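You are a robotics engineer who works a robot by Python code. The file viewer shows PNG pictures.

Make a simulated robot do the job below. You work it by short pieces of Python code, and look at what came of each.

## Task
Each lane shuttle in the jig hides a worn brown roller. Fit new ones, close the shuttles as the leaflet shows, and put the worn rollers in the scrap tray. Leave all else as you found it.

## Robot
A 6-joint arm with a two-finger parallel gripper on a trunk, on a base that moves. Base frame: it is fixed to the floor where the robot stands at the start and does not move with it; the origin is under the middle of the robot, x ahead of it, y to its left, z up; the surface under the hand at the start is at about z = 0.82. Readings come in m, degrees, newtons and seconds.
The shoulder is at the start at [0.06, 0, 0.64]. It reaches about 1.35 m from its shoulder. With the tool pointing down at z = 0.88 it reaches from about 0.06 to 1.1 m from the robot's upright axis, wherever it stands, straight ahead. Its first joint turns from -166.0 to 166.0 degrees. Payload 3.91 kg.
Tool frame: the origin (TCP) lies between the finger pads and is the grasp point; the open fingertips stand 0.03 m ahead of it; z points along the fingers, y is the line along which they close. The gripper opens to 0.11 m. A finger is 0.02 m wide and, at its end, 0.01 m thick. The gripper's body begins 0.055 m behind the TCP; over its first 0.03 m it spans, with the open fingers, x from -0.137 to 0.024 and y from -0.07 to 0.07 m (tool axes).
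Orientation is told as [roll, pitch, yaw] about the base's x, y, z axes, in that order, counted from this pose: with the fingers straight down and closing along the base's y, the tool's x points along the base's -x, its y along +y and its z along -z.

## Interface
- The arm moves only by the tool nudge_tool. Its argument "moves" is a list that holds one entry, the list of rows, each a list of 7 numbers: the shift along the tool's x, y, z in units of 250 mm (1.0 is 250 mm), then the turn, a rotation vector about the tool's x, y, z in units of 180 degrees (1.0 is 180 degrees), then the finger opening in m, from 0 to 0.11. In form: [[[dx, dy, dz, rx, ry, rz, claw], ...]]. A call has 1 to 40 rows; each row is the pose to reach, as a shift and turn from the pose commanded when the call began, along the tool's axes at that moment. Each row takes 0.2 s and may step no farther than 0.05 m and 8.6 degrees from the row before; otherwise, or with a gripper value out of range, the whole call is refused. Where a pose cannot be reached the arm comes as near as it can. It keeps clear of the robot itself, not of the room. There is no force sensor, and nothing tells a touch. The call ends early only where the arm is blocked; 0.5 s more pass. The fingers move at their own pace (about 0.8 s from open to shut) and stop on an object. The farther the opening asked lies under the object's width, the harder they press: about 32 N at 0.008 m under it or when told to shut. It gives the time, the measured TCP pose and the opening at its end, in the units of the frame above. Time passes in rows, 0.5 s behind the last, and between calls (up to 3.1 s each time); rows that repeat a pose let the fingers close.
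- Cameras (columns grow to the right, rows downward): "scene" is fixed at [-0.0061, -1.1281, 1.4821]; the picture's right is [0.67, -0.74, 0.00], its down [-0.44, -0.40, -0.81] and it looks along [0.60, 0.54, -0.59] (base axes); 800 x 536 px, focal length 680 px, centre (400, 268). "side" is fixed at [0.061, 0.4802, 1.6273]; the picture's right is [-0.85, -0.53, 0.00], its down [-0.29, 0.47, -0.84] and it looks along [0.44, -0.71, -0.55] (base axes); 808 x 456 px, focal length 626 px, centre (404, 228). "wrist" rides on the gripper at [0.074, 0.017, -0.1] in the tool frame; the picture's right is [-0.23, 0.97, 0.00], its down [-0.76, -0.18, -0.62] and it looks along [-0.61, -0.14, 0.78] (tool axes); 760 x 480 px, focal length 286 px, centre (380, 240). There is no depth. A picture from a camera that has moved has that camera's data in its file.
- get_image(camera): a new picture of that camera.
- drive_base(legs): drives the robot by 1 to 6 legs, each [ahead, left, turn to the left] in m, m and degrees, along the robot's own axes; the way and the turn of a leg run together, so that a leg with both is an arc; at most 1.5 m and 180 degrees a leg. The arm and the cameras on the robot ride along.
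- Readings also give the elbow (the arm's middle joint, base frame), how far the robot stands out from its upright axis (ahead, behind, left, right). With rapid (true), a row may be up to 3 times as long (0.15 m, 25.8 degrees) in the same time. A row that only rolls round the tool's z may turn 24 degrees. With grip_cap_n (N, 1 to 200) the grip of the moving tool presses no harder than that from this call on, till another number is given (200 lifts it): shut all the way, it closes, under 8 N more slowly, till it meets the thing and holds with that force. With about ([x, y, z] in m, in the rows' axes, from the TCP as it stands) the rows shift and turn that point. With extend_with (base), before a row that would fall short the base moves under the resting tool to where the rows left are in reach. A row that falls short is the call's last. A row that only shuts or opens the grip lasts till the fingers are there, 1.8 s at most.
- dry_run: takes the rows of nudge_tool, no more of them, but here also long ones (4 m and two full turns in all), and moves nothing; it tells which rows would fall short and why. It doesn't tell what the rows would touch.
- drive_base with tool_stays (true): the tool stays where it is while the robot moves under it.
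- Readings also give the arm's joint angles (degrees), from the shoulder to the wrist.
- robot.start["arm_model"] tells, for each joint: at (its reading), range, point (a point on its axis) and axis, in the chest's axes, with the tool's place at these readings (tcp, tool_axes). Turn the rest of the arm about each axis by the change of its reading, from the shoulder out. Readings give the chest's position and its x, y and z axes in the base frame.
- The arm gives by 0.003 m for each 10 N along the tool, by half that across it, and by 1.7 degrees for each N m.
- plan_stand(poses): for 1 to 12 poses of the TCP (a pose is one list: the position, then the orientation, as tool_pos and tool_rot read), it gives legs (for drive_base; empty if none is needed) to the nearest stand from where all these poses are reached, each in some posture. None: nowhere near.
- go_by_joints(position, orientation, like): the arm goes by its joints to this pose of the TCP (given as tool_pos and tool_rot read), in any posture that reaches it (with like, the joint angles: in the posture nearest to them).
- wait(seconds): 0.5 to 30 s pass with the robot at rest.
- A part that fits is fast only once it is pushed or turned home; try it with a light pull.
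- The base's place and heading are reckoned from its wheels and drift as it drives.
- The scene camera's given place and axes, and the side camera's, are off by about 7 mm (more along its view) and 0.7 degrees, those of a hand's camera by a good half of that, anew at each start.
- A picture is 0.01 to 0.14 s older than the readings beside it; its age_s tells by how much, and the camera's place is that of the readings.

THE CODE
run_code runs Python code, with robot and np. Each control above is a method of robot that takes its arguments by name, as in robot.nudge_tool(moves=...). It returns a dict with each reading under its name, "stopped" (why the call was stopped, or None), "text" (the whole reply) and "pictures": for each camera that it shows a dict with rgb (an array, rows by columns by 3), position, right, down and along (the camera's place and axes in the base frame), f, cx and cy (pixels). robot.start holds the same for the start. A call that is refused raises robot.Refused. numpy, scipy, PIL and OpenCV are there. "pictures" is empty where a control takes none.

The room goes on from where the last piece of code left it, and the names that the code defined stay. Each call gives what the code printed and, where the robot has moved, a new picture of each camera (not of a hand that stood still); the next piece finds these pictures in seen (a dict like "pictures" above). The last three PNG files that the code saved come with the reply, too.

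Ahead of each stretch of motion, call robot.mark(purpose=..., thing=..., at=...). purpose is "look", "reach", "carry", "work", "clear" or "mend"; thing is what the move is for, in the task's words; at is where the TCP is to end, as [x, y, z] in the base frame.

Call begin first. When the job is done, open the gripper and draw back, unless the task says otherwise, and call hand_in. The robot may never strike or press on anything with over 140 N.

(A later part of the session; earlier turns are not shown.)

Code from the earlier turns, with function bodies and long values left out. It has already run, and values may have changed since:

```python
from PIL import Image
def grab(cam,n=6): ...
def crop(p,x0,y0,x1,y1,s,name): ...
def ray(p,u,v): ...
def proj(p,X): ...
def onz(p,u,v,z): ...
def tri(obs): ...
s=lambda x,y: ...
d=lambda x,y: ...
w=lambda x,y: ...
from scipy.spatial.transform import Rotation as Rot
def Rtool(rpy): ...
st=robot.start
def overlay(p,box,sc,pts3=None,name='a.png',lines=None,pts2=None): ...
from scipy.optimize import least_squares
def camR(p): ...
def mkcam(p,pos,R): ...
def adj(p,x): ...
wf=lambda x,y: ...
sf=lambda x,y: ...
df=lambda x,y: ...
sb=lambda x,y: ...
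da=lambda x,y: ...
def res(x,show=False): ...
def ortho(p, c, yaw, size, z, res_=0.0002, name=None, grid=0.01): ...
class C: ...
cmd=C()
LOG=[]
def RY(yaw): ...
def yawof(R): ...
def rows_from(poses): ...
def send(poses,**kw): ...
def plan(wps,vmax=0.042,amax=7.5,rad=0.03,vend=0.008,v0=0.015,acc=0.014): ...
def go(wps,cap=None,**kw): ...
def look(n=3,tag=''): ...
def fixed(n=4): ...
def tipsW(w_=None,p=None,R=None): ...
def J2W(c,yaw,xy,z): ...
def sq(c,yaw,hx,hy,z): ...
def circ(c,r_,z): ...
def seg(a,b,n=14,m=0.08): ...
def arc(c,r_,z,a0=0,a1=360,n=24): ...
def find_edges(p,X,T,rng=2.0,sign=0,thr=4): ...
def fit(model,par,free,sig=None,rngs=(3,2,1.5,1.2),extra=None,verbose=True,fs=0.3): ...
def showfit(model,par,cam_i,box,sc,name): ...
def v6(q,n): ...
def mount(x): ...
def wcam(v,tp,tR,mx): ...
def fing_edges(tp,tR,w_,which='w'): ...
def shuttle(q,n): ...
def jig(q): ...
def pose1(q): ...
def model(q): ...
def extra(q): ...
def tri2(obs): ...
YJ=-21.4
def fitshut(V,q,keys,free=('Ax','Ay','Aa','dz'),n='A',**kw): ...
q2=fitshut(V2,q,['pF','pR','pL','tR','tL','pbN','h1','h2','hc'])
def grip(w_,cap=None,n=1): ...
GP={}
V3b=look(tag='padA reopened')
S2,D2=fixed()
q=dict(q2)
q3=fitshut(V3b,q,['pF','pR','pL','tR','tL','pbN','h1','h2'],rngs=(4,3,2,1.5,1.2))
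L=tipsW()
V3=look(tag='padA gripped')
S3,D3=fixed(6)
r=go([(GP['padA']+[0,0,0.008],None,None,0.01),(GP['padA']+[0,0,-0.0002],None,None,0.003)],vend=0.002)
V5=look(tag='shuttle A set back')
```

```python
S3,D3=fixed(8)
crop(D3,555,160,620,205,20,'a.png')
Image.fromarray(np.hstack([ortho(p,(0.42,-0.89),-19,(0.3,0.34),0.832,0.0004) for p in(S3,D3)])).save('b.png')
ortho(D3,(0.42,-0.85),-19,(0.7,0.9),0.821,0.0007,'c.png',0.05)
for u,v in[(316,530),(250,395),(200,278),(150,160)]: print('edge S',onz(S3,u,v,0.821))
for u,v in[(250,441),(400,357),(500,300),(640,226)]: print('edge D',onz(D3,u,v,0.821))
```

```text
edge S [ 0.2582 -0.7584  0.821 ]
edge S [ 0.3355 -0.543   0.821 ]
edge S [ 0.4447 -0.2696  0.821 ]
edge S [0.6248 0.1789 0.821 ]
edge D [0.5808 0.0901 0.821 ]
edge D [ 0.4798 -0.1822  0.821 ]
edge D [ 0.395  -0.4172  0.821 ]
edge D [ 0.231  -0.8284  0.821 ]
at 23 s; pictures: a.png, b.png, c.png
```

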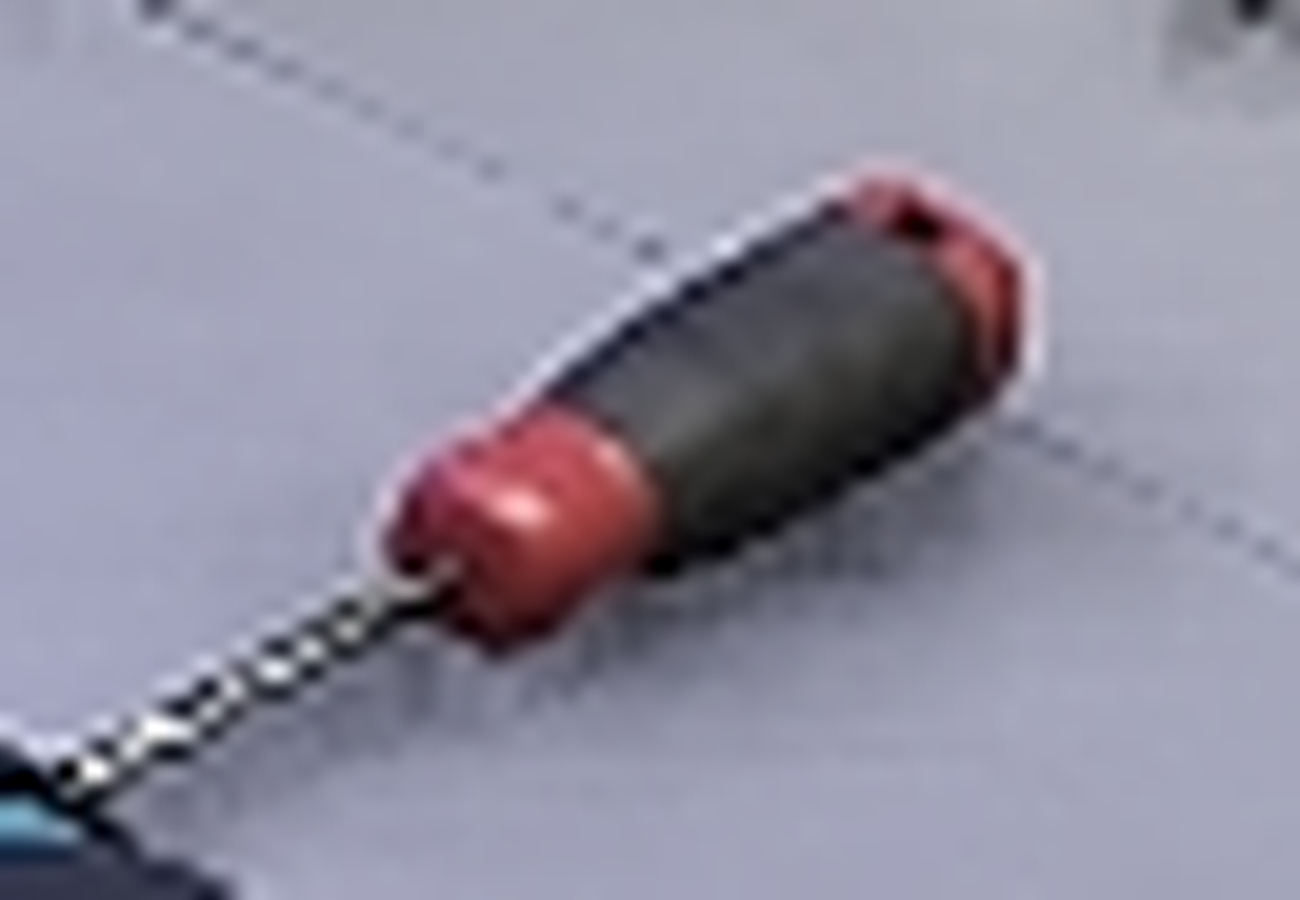

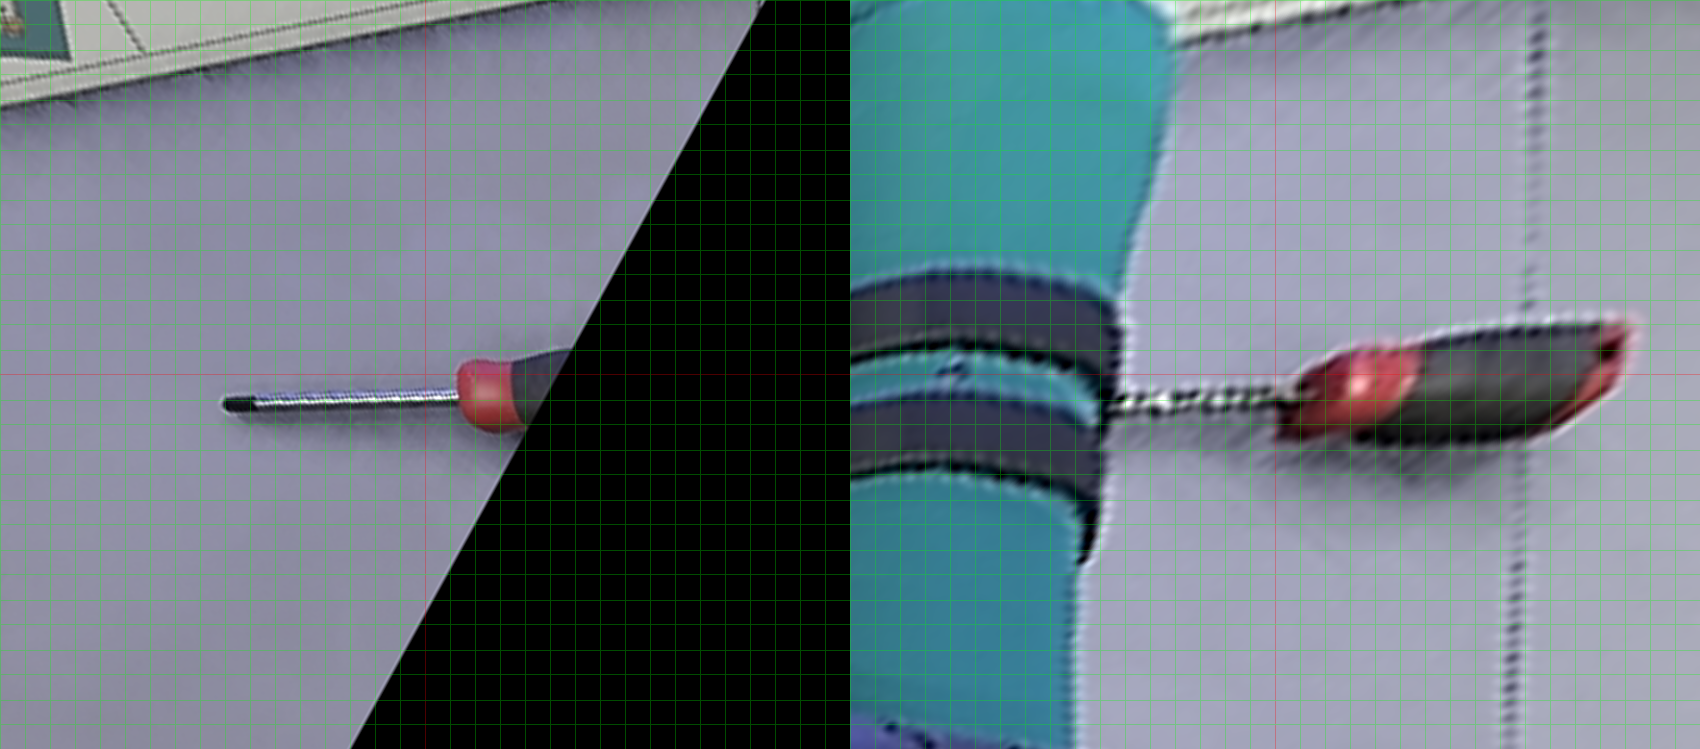

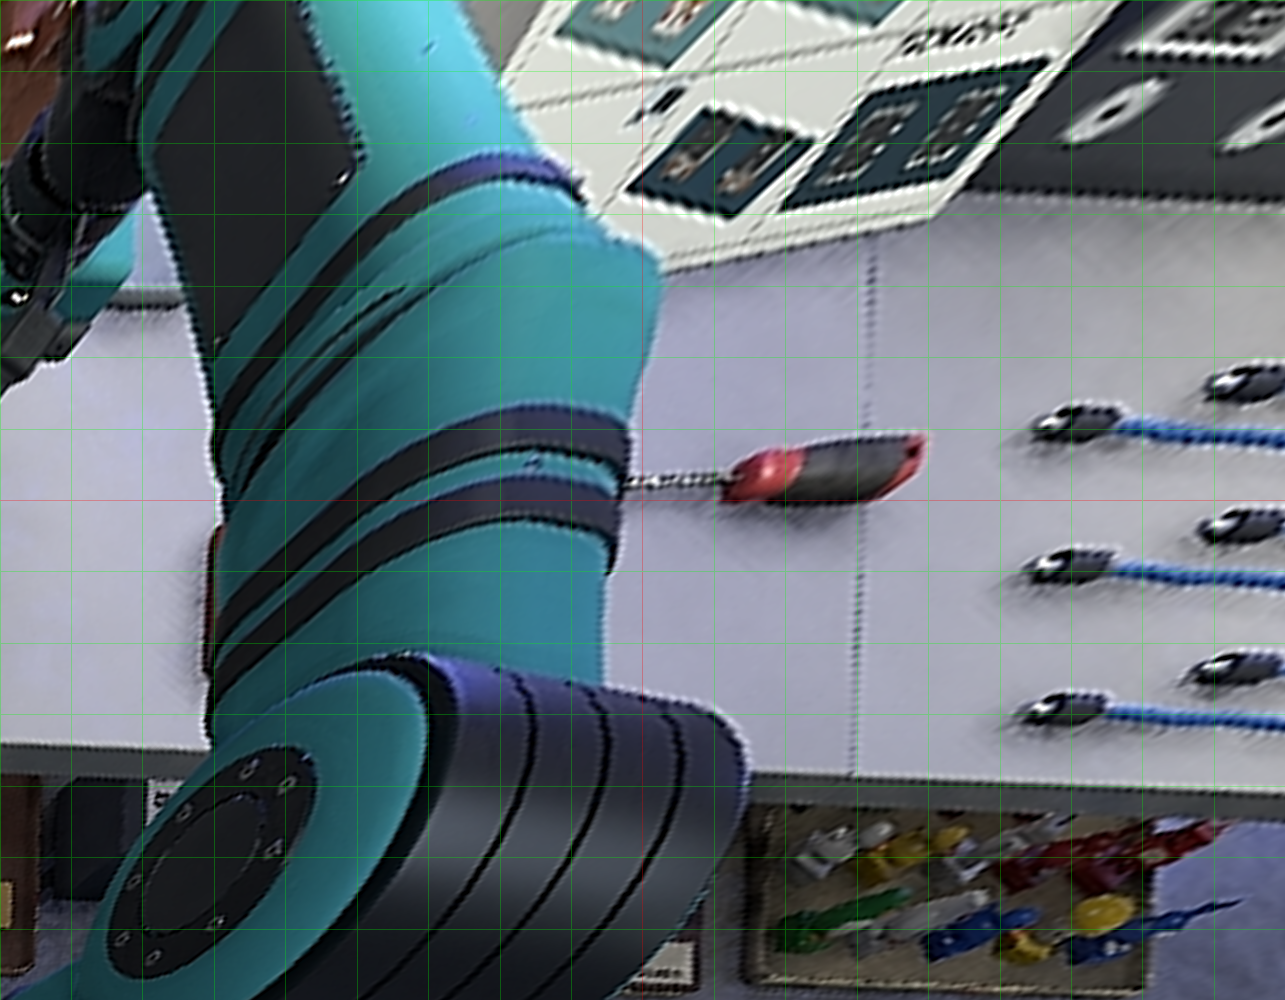

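```python
def plane(p,a,b):
    o,d1=ray(p,*a);_,d2=ray(p,*b); n=np.cross(d1,d2); return o,n/np.linalg.norm(n)
oS,nS=plane(S3,(440+148/10,440+133/10),(440+632/10,440+710/10))
oD,nD=plane(D3,(555+80/20,160+782/20),(555+965/20,160+272/20))
ax=np.cross(nS,nD); ax/=np.linalg.norm(ax); print('axis',ax,np.degrees(np.arctan2(ax[1],ax[0])))
def hit(p,uv,o,n):
    a,d=ray(p,*uv); return a+d*((o-a)@n)/(d@n)
print('tip',hit(S3,(440+135/10,440+118/10),oD,nD),'shaft/handle',hit(S3,(440+650/10,440+732/10),oD,nD))
print('front',hit(D3,(555+455/20,160+568/20),oS,nS),'rear',hit(D3,(555+950/20,160+280/20),oS,nS))
AM=st['arm_model']; CP=np.array(st['chest position']); CR=np.array(st['chest axes']).T
JI=[0,1,3,4,5,6]; JR=np.array(AM['range'])[JI]; J0=np.array(AM['at'])[JI]
def fk(j,pts_=False):
    R=np.eye(3);t=np.zeros(3);P_=[]
    for k,i in enumerate(JI):
        a=np.array(AM['axis'][i]);a/=np.linalg.norm(a);p=np.array(AM['point'][i]); P_.append(CP+CR@(R@p+t))
        Ri=Rot.from_rotvec(a*np.radians(j[k]-J0[k])).as_matrix()
        t=R@(p-Ri@p)+t; R=R@Ri
    o=(CP+CR@(R@np.array(AM['tcp'])+t), CR@R@np.array(AM['tool_axes']).T)
    return o+(np.array(P_),) if pts_ else o
def ik(p,R,j0):
    f=lambda j:(lambda o:np.r_[(o[0]-p)*10,Rot.from_matrix(o[1]@R.T).as_rotvec()])(fk(j))
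    s_=least_squares(f,j0,x_scale=10); return s_.x,np.linalg.norm(s_.fun)
def jnow(): return np.array(LOG[-1]['r']['joint angles'])[JI]
print(jnow(),fk(jnow())[0])
def track(poses,j=None,every=4):
    j=jnow() if j is None else j
    for i,(p,R,w_) in enumerate(poses):
        jn,e=ik(p,R,j); dj=abs(jn-j).max(); j=jn
        bad=((j<JR[:,0])|(j>JR[:,1])).any() or e>1e-3
        if i%every==0 or bad or i==len(poses)-1: print(i,p.round(3),j.round(0),'dj %.0f'%dj,'BAD' if bad else '')
    return j
def RP(yaw,pitch): return RY(yaw)@Rot.from_euler('y',pitch,degrees=True).as_matrix()
print(RP(-201,90))
j=jnow()
for p,R in[([.39,-.96,.9],RY(-108)),([.39,-.96,.853],RY(-108)),([.29,-.82,.853],RY(-201)),([.27,-.81,.9],RP(-201,45)),([.22,-.79,.84],RP(-201,90)),([.29,-.82,.84],RP(-201,90)),([.35,-.7,1.0],RP(-201,45)),([.57,-.3,1.02],RY(-199))]:
    j,e=ik(np.array(p),R,j); print(p,j.round(0),round(e,4),fk(j,True)[2][[2,4]].round(2).tolist())
```

```text
axis [-0.3066 -0.9511  0.0372] -107.8671563889873
tip [ 0.4372 -0.8072  0.8289] shaft/handle [ 0.4062 -0.9034  0.8326]
front [ 0.4073 -0.9018  0.8317] rear [ 0.3755 -0.9987  0.8365]
[ 29.8   3.4 105.6   0.   71.2  -8.4] [ 0.5919 -0.3047  0.8894]
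[[ 0.     -0.3584  0.9336]
 [-0.     -0.9336 -0.3584]
 [ 1.      0.     -0.    ]]
[0.39, -0.96, 0.9] [71. 49. 34. -0. 97. 37.] 0.0 [[0.22, -0.45, 0.99], [0.39, -0.96, 1.11]]
[0.39, -0.96, 0.853] [71. 48. 42.  0. 91. 37.] 0.0 [[0.21, -0.44, 1.01], [0.39, -0.96, 1.06]]
[0.29, -0.82, 0.853] [ 74.  27.  77.   0.  76. 127.] 0.0 [[0.14, -0.3, 1.15], [0.29, -0.82, 1.06]]
[0.27, -0.81, 0.9] [84. 18. 91. 49. 57. 94.] 0.0 [[0.08, -0.23, 1.19], [0.13, -0.76, 1.04]]
[0.22, -0.79, 0.84] [ 93.  23. 108. 102.  76.  47.] 0.0 [[0.05, -0.28, 1.17], [0.03, -0.72, 0.84]]
[0.29, -0.82, 0.84] [ 87.  26. 104. 106.  72.  48.] 0.0 [[0.08, -0.3, 1.15], [0.1, -0.75, 0.84]]
[0.35, -0.7, 1.0] [ 77.   7.  95.  44.  57. 106.] 0.0 [[0.09, -0.12, 1.22], [0.21, -0.65, 1.14]]
[0.57, -0.3, 1.02] [ 30.  -0.  96.   0.  84. 169.] 0.0 [[0.1, -0.02, 1.23], [0.57, -0.3, 1.23]]
at 23 s; pictures: none, as the robot has not moved
```

```python
robot.mark(purpose='clear',thing='right shuttle',at=[0.5947,-0.3073,0.93])
r=grip(0.074)
robot.mark(purpose='reach',thing='screwdriver',at=[0.390,-0.954,0.854])
ps=plan([([0.5947,-0.3073,0.955],YJ-3,0.074),([0.45,-0.62,0.97],-62,0.07),([0.390,-0.954,0.955],-107.9,0.062),([0.390,-0.954,0.905],-107.9,0.06)],rad=0.05,vmax=0.047)
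print(len(ps)); track(ps)
r=send(ps)
V6=look(tag='over driver'); S4,D4=fixed()
ortho(V6,(0.40,-0.92),-107.9+180,(0.26,0.16),0.835,0.00022,'a.png')
crop(S4,400,330,640,536,5,'b.png')
```

```text
t 23.3 cmd [ 0.5947 -0.3073  0.8865] [  0.    0.  -21.4] err mm [-0.7  0.6  1.2] rot [-0.2, -0.1, -21.3] w 0.0741 stopped None
19
0 [ 0.595 -0.307  0.908] [ 30.   3. 104.   0.  73.  -8.] dj 2 
4 [ 0.537 -0.432  0.961] [42.  5. 96.  0. 79. -3.] dj 4 
8 [ 0.461 -0.599  0.969] [56. 12. 86.  0. 81.  3.] dj 3 
12 [ 0.422 -0.777  0.963] [65. 27. 66.  0. 87. 19.] dj 6 
16 [ 0.391 -0.948  0.945] [ 71.  49.  29.  -0. 102.  37.] dj 10 
18 [ 0.39  -0.954  0.905] [71. 48. 36.  0. 96. 37.] dj 3 
t 28.1 cmd [ 0.39  -0.954  0.905] [   0.     0.  -107.9] err mm [0.5 2.  0.6] rot [0.0, 0.0, -108.0] w 0.0594 stopped None
cam given in cmd tool frame [ 0.0742  0.0167 -0.0997] [ 0.11 -0.18  0.13]
at 28 s; pictures: scene, wrist, side, a.png, b.png
```

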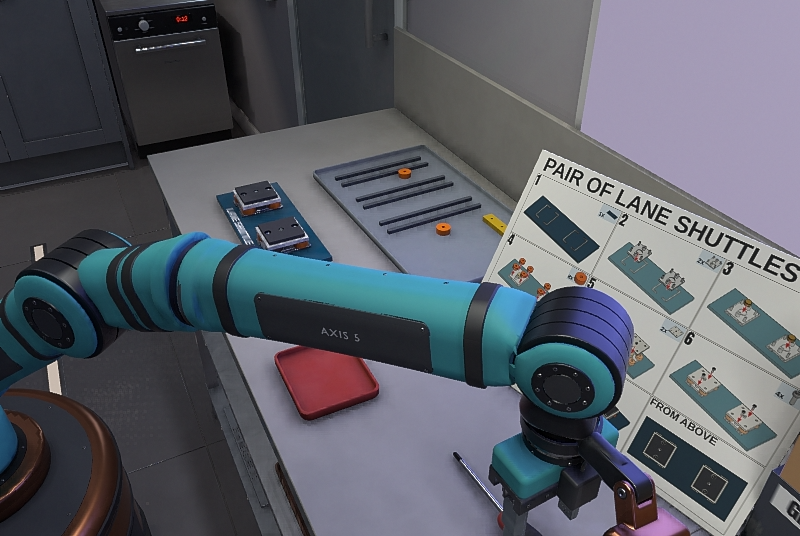

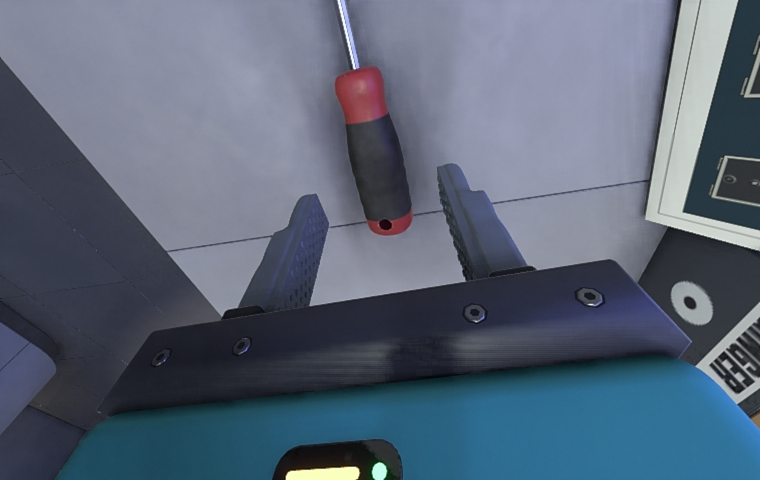

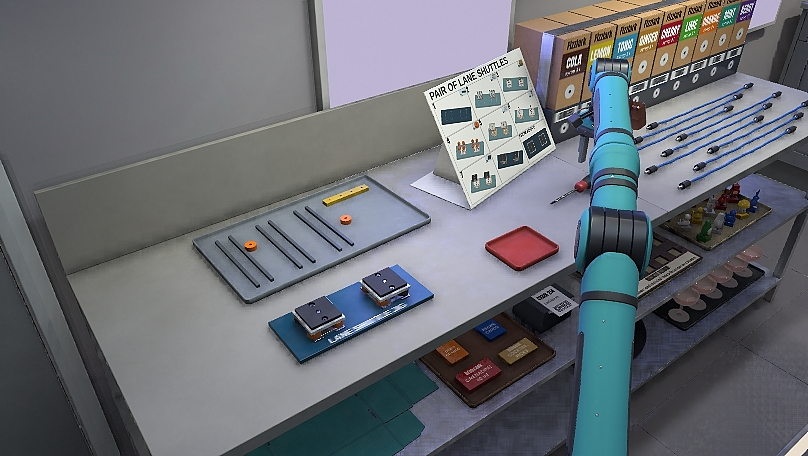

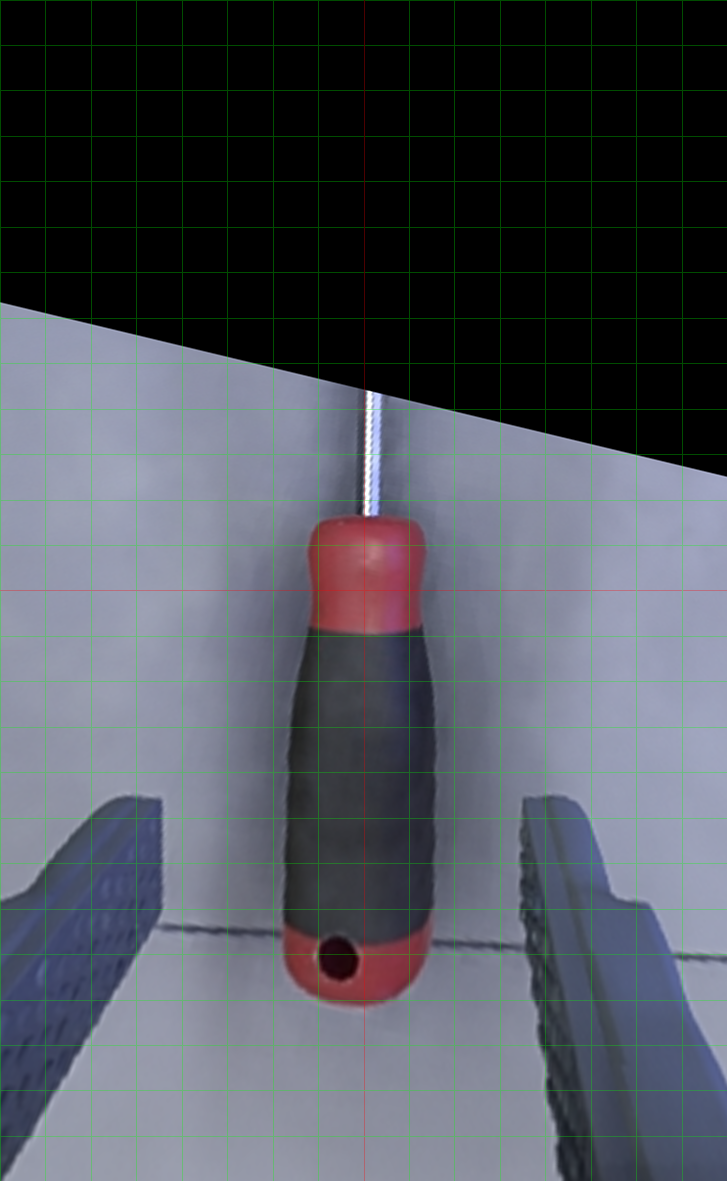

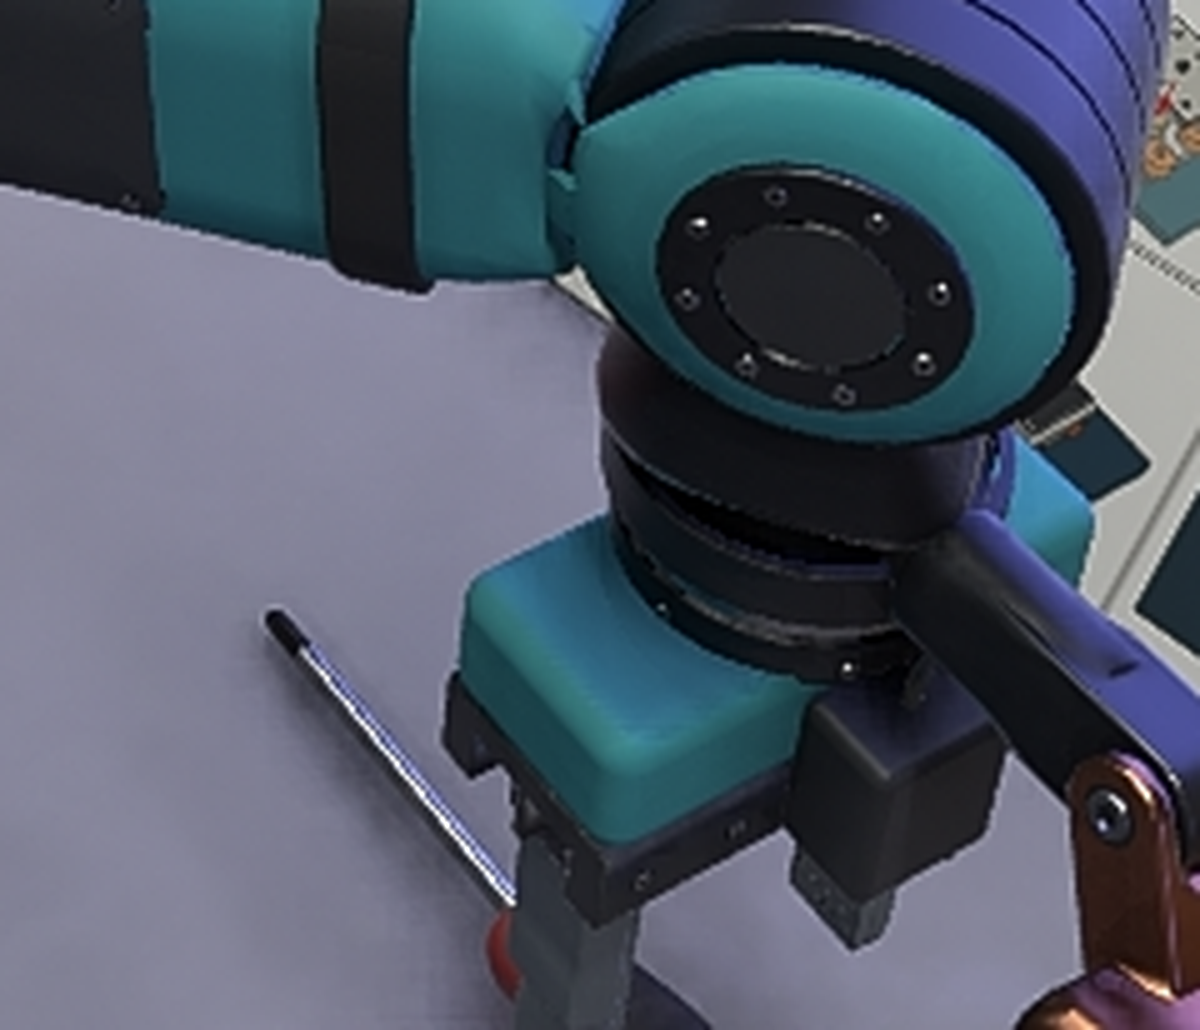

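```python
nE=np.array([0.9336,-0.3584,0]); tE=np.array([0.3584,0.9336,0]); Z=np.array([0,0,1.])
for uv in[(10,72),(100,175),(160,244),(210,301)]: print('edge',onz(V6,*uv,0.82)@nE)
print('seam',tri([(V6,648,181),(D3,555+160/20,160+10/20)]))
HOME=np.array([0.3874,-0.9574,0.855]); YH=-109.3
r=go([(HOME,YH,0.052)])
r=grip(0.0,25)
V7=look(tag='driver gripped from above')
if 0.025<r['width']<0.036:
    PARK=0.551*nE-0.57*tE+0.855*Z
    robot.mark(purpose='carry',thing='screwdriver, to the table edge for a grip along its axis',at=list(PARK))
    ps=plan([(HOME+[-0.005,0.005,0.05],YH-2,None),(PARK+[0.005,-0.02,0.05],-197,None),(PARK+[0,0,0.012],-201,None)],rad=0.03)
    track(ps); r=send(ps)
    V8=look(tag='driver over park'); S4,D4=fixed()
    ortho(V8,PARK,-21,(0.2,0.16),0.820,0.0002,'a.png')
    crop(S4,240,380,520,536,5,'b.png')
```

```text
edge 0.5128059536610227
edge 0.5137872590449618
edge 0.5145251919301512
edge 0.5158115237626555
seam (array([ 0.5126, -1.047 ,  0.8306]), [array([-36.2,   2.8]), array([-4.5, -4.5])])
t 29.2 cmd [ 0.3874 -0.9574  0.855 ] [   0.     0.  -109.3] err mm [0.3 2.5 1.5] rot [-0.2, -0.1, -109.1] w 0.0517 stopped None
t 30.4 cmd [ 0.3874 -0.9574  0.855 ] [   0.     0.  -109.3] err mm [0.5 2.  1.2] rot [-0.4, 0.0, -109.1] w 0.033 stopped None
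cam given in cmd tool frame [ 0.0756  0.0169 -0.0993] [ 0.37 -0.14 -0.2 ]
0 [ 0.385 -0.955  0.875] [71. 47. 41.  0. 92. 39.] dj 3 
4 [ 0.365 -0.899  0.905] [71. 38. 54.  0. 88. 62.] dj 7 
8 [ 0.342 -0.832  0.905] [71. 29. 68.  0. 83. 91.] dj 7 
12 [ 0.321 -0.766  0.904] [ 71.  22.  80.   0.  78. 119.] dj 7 
15 [ 0.31  -0.73   0.867] [ 71.  19.  88.   0.  73. 130.] dj 2 
t 34.0 cmd [ 0.3101 -0.7296  0.867 ] [  0.   0. 159.] err mm [-0.5  0.7  1.1] rot [0.1, -0.1, 159.0] w 0.0329 stopped None
cam given in cmd tool frame [ 0.0721  0.016  -0.1011] [-0.07 -0.25 -0.03]
at 34 s; pictures: scene, wrist, side, a.png, b.png
```

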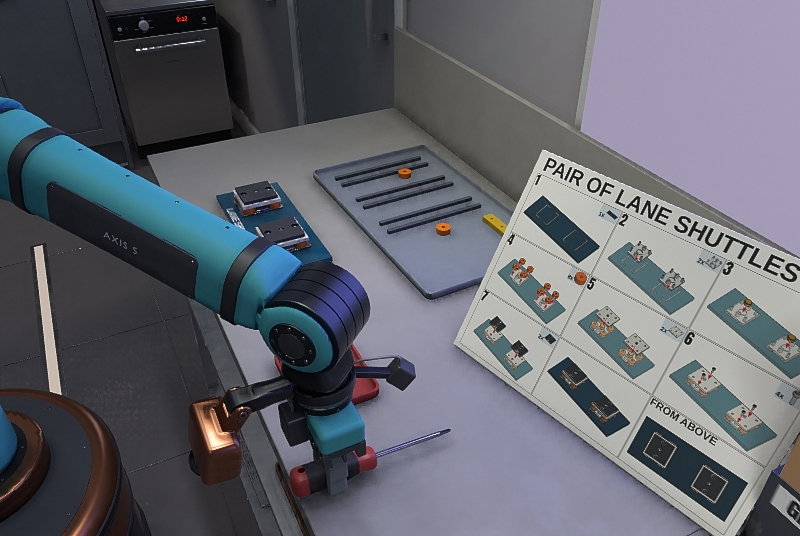

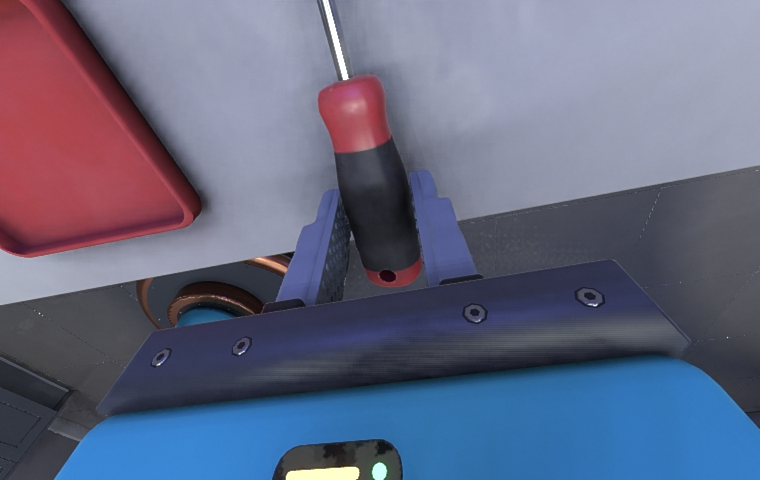

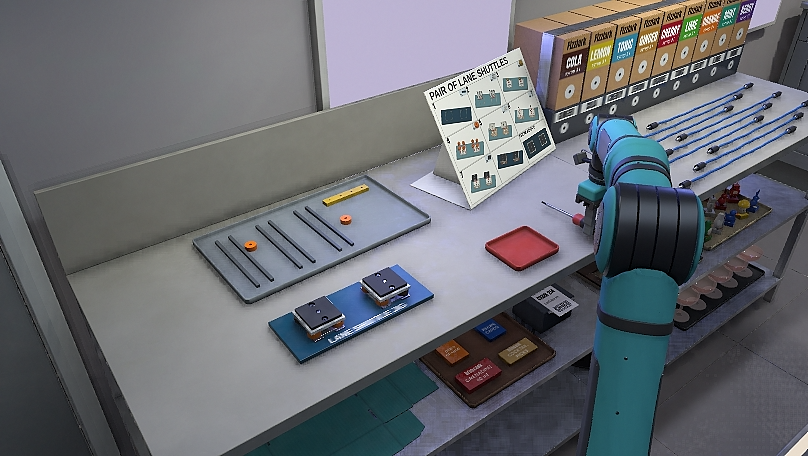

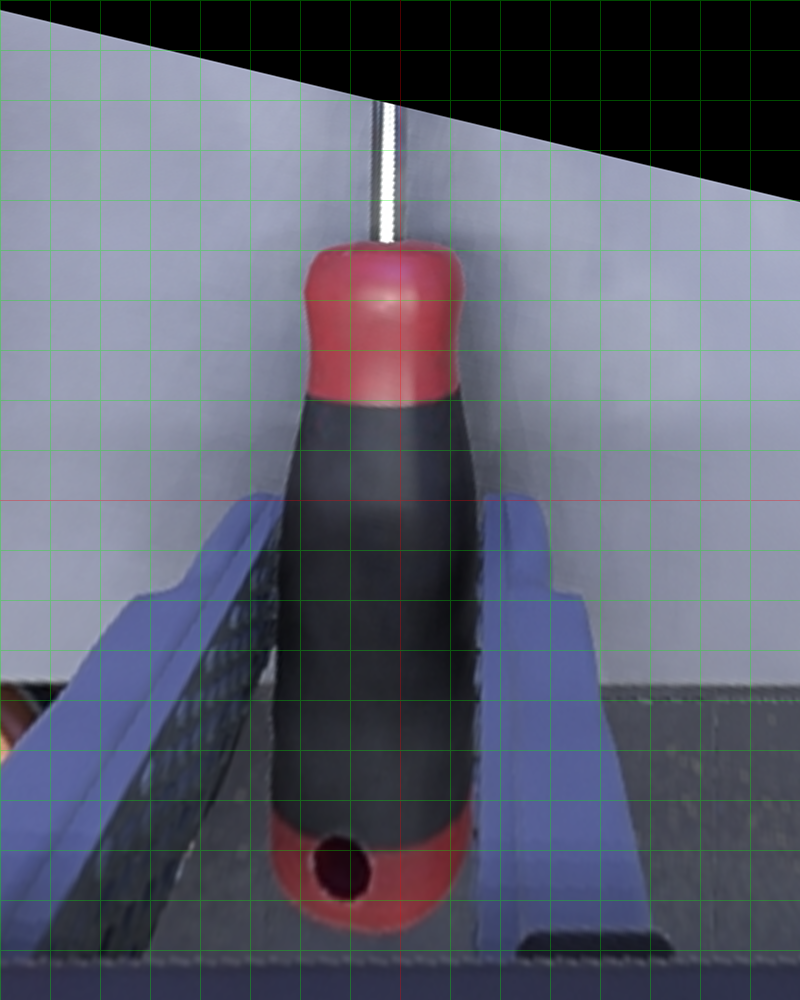

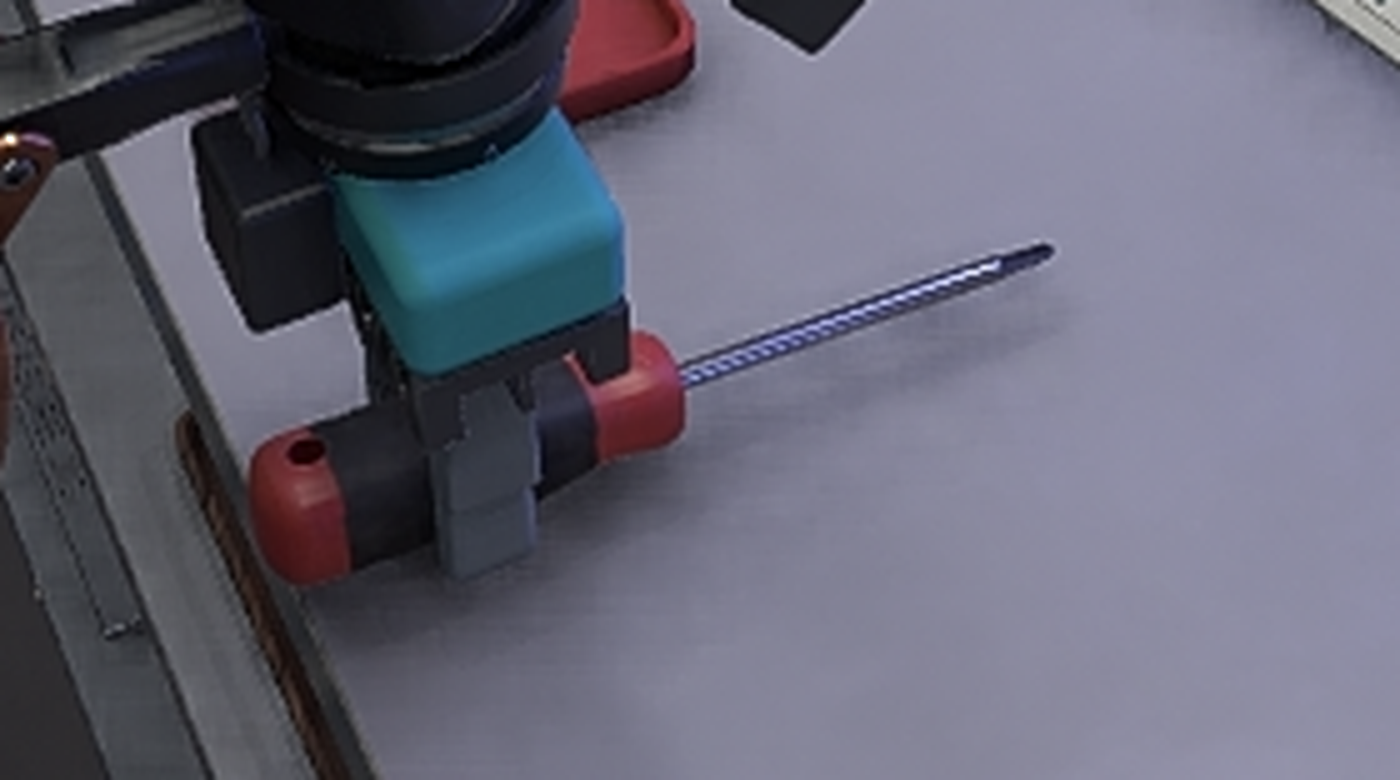

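```python
r=go([(PARK+[0,0,-0.0005],None,None,0.005)],vend=0.003,v0=0.005)
robot.mark(purpose='reach',thing='screwdriver, along its axis',at=list(0.547*nE-0.57*tE+0.838*Z))
r=grip(0.050)
def swing(th0,th1,n0,n1,zb=0.8275,w_=0.05,t=-0.57,N=13):
    ps=[]
    for i in range(1,N+1):
        u=i/N; u=0.7*u+0.3*(0.5-0.5*np.cos(np.pi*u)); th=th0+(th1-th0)*u; a=np.radians(th)
        ps.append(((n0+(n1-n0)*u)*nE+t*tE+(zb+0.03*np.cos(a)+0.01*np.sin(a))*Z,RP(-201,th),w_))
    return ps
ps=swing(0,88,0.551,0.547); track(ps,every=2)
print(robot.dry_run(moves=[rows_from(ps)])['text'])
r=send(ps)
V9=look(tag='axial pregrip'); S4,D4=fixed()
overlay(S4,(220,400,480,536),5.5,None,'a.png',tipsW()+[np.array([cmd.p-0.05*cmd.R[:,2],cmd.p+0.16*cmd.R[:,2]])])
overlay(V9,(250,80,520,320),4.5,None,'b.png',tipsW()+[np.array([cmd.p-0.05*cmd.R[:,2],cmd.p+0.16*cmd.R[:,2]])])
```

```text
t 35.0 cmd [ 0.3101 -0.7296  0.8545] [  0.   0. 159.] err mm [-0.   1.4  1.2] rot [0.1, -0.2, 159.1] w 0.0329 stopped None
t 35.6 cmd [ 0.3101 -0.7296  0.8545] [  0.   0. 159.] err mm [0.2 1.3 0.7] rot [0.0, -0.4, 159.1] w 0.0497 stopped None
0 [ 0.31  -0.73   0.858] [ 72.  18.  90.   4.  69. 127.] dj 4 
2 [ 0.309 -0.729  0.859] [ 75.  15.  95.  16.  60. 119.] dj 7 
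4 [ 0.309 -0.729  0.858] [ 78.  14. 100.  34.  53. 105.] dj 10 
6 [ 0.308 -0.729  0.855] [ 81.  13. 105.  57.  50.  86.] dj 12 
8 [ 0.307 -0.729  0.85 ] [ 83.  14. 110.  80.  54.  67.] dj 11 
10 [ 0.307 -0.728  0.844] [ 85.  16. 113.  96.  62.  52.] dj 8 
12 [ 0.306 -0.728  0.839] [ 85.  18. 115. 107.  70.  44.] dj 5 
every row is in reach
t 38.8 cmd [ 0.3064 -0.7282  0.8385] [ -0.  88. 159.] err mm [-0.8  0.9  1.4] rot [2.5, 88.1, 161.6] w 0.0497 stopped None
cam given in cmd tool frame [ 0.0742  0.0161 -0.1015] [ 0.1   0.07 -0.11]
at 39 s; pictures: scene, wrist, side, a.png, b.png
```

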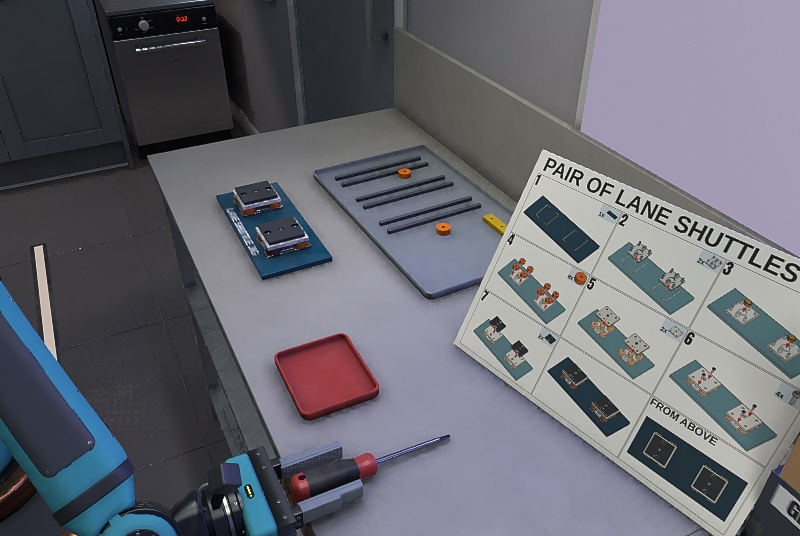

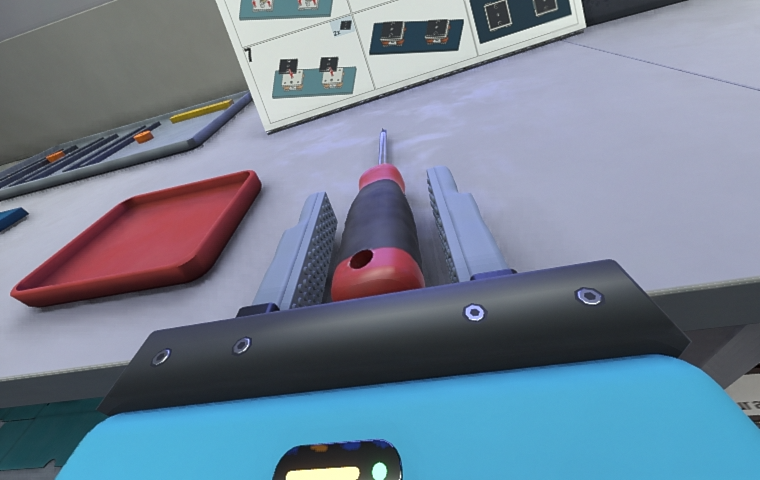

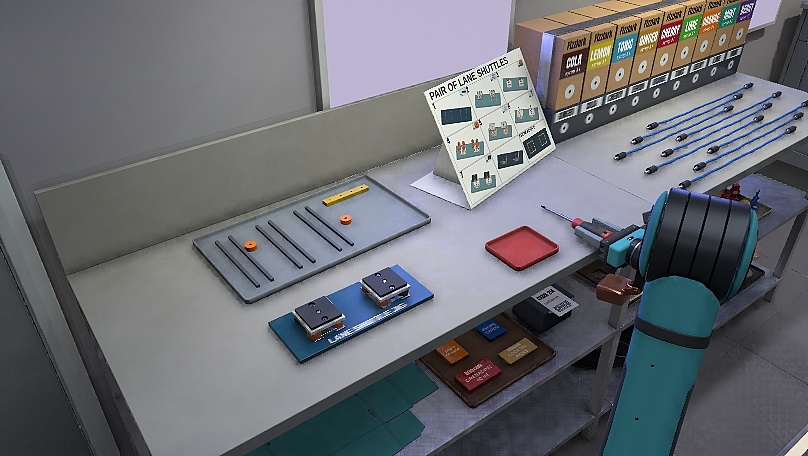

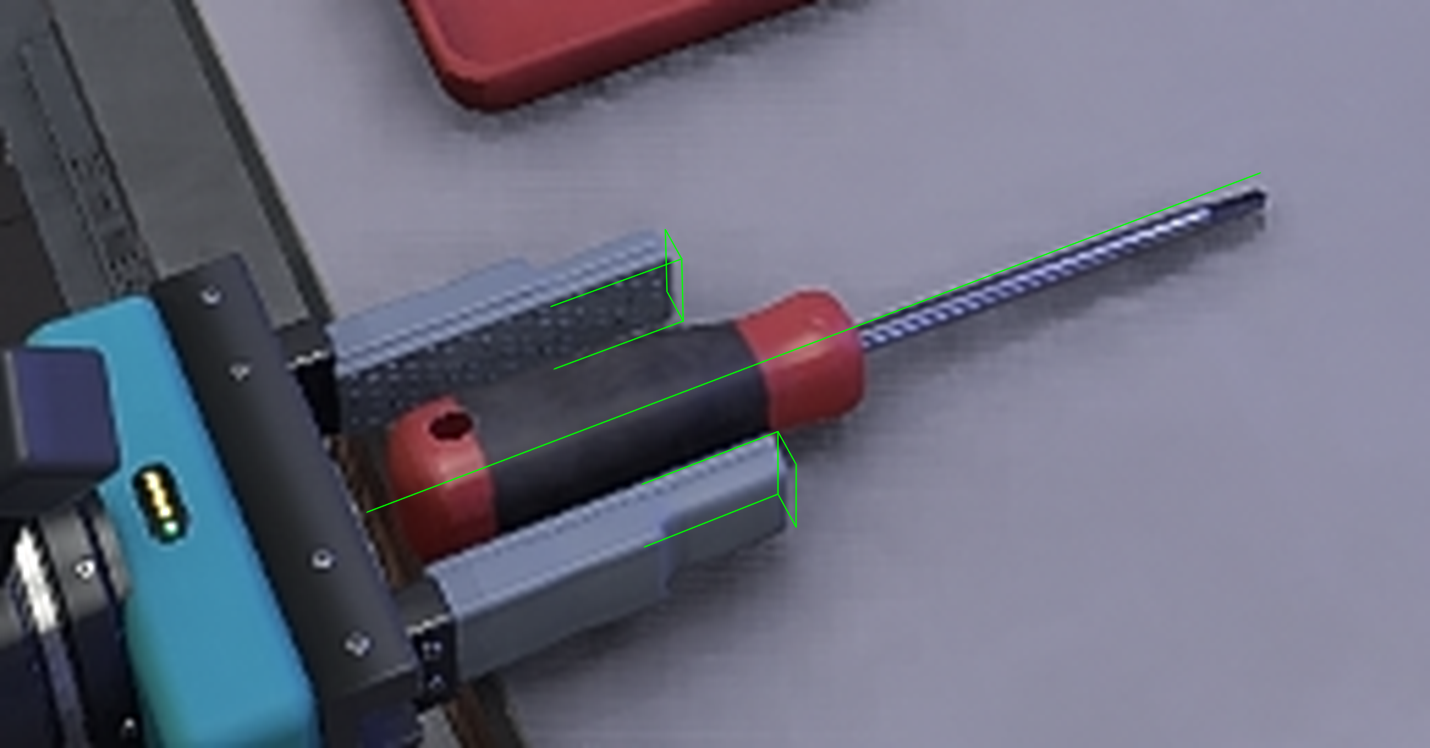

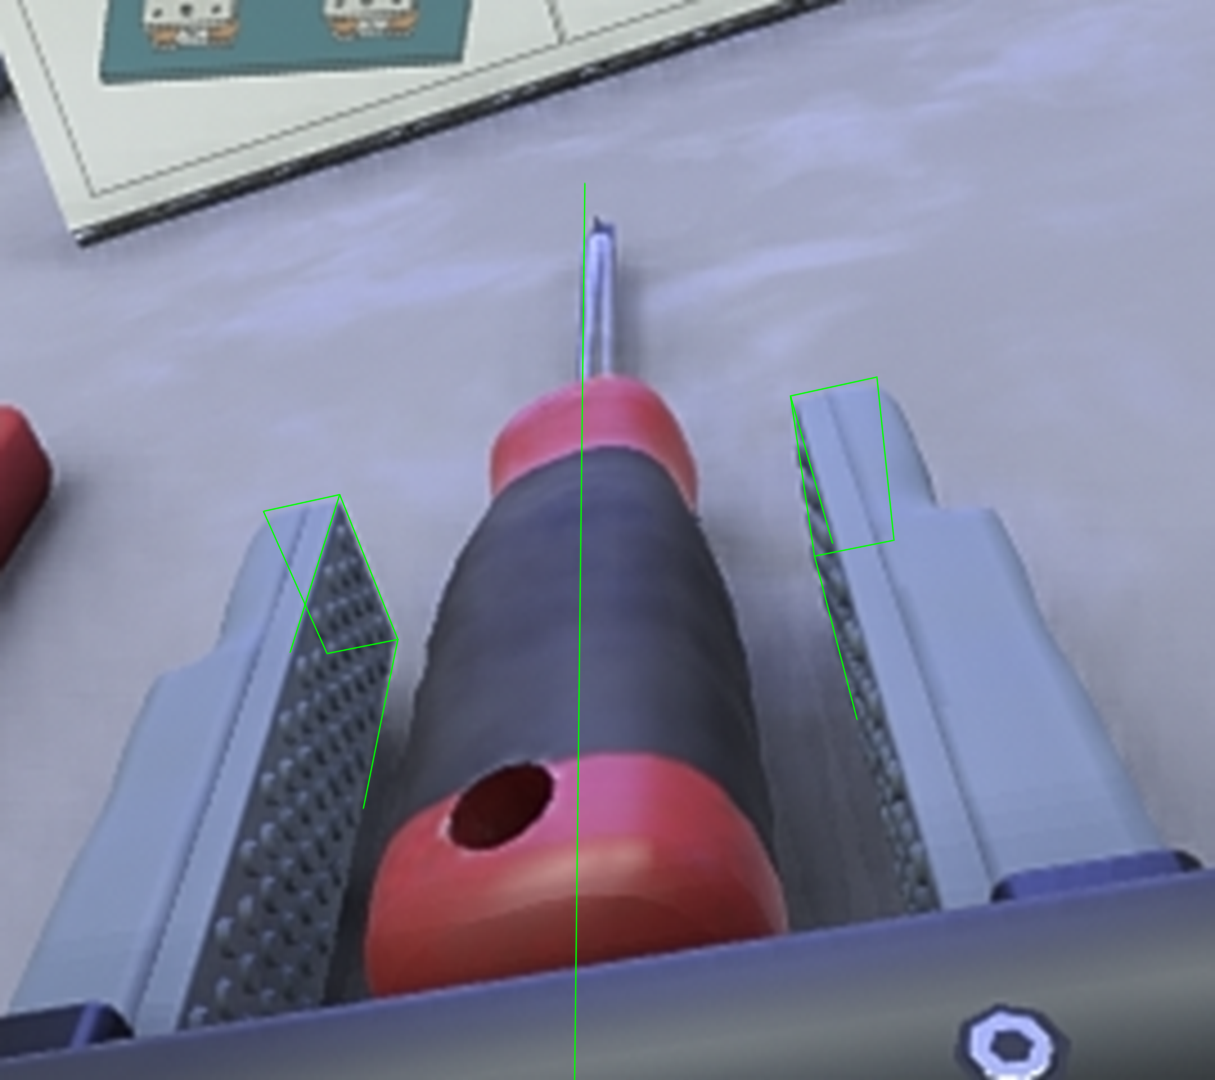

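```python
def T2(X): return (np.asarray(X)-cmd.p)@cmd.R
crop(D4,535,195,625,255,14,'a.png')
crop(S4,410,420,470,460,20,'b.png')
crop(V9,360,115,405,175,18,'c.png')
X,e=tri([(S4,220+1266/5.5,400+198/5.5),(V9,250+600/4.5,80+222/4.5)]); print('tip',T2(X),e,X)
o1,n1=plane(S4,(220+1240/5.5,400+206/5.5),(220+870/5.5,400+341/5.5)); o2,n2=plane(V9,(250+601/4.5,80+240/4.5),(250+596/4.5,80+372/4.5))
ax=np.cross(n1,n2); ax/=np.linalg.norm(ax); print(ax@cmd.R, T2(hit(S4,(220+862/5.5,400+344/5.5),o2,n2)),T2(hit(S4,(220+1266/5.5,400+198/5.5),o2,n2)))
```

```text
tip [-0.0083  0.0011  0.1617] [array([0. , 0.1]), array([-0.1, -0.1])] [ 0.4566 -0.787   0.8246]
[-0.0048 -0.0212 -0.9998] [-0.0068 -0.0001  0.0613] [-0.0071  0.0018  0.1611]
at 39 s; pictures: a.png, b.png, c.png
```

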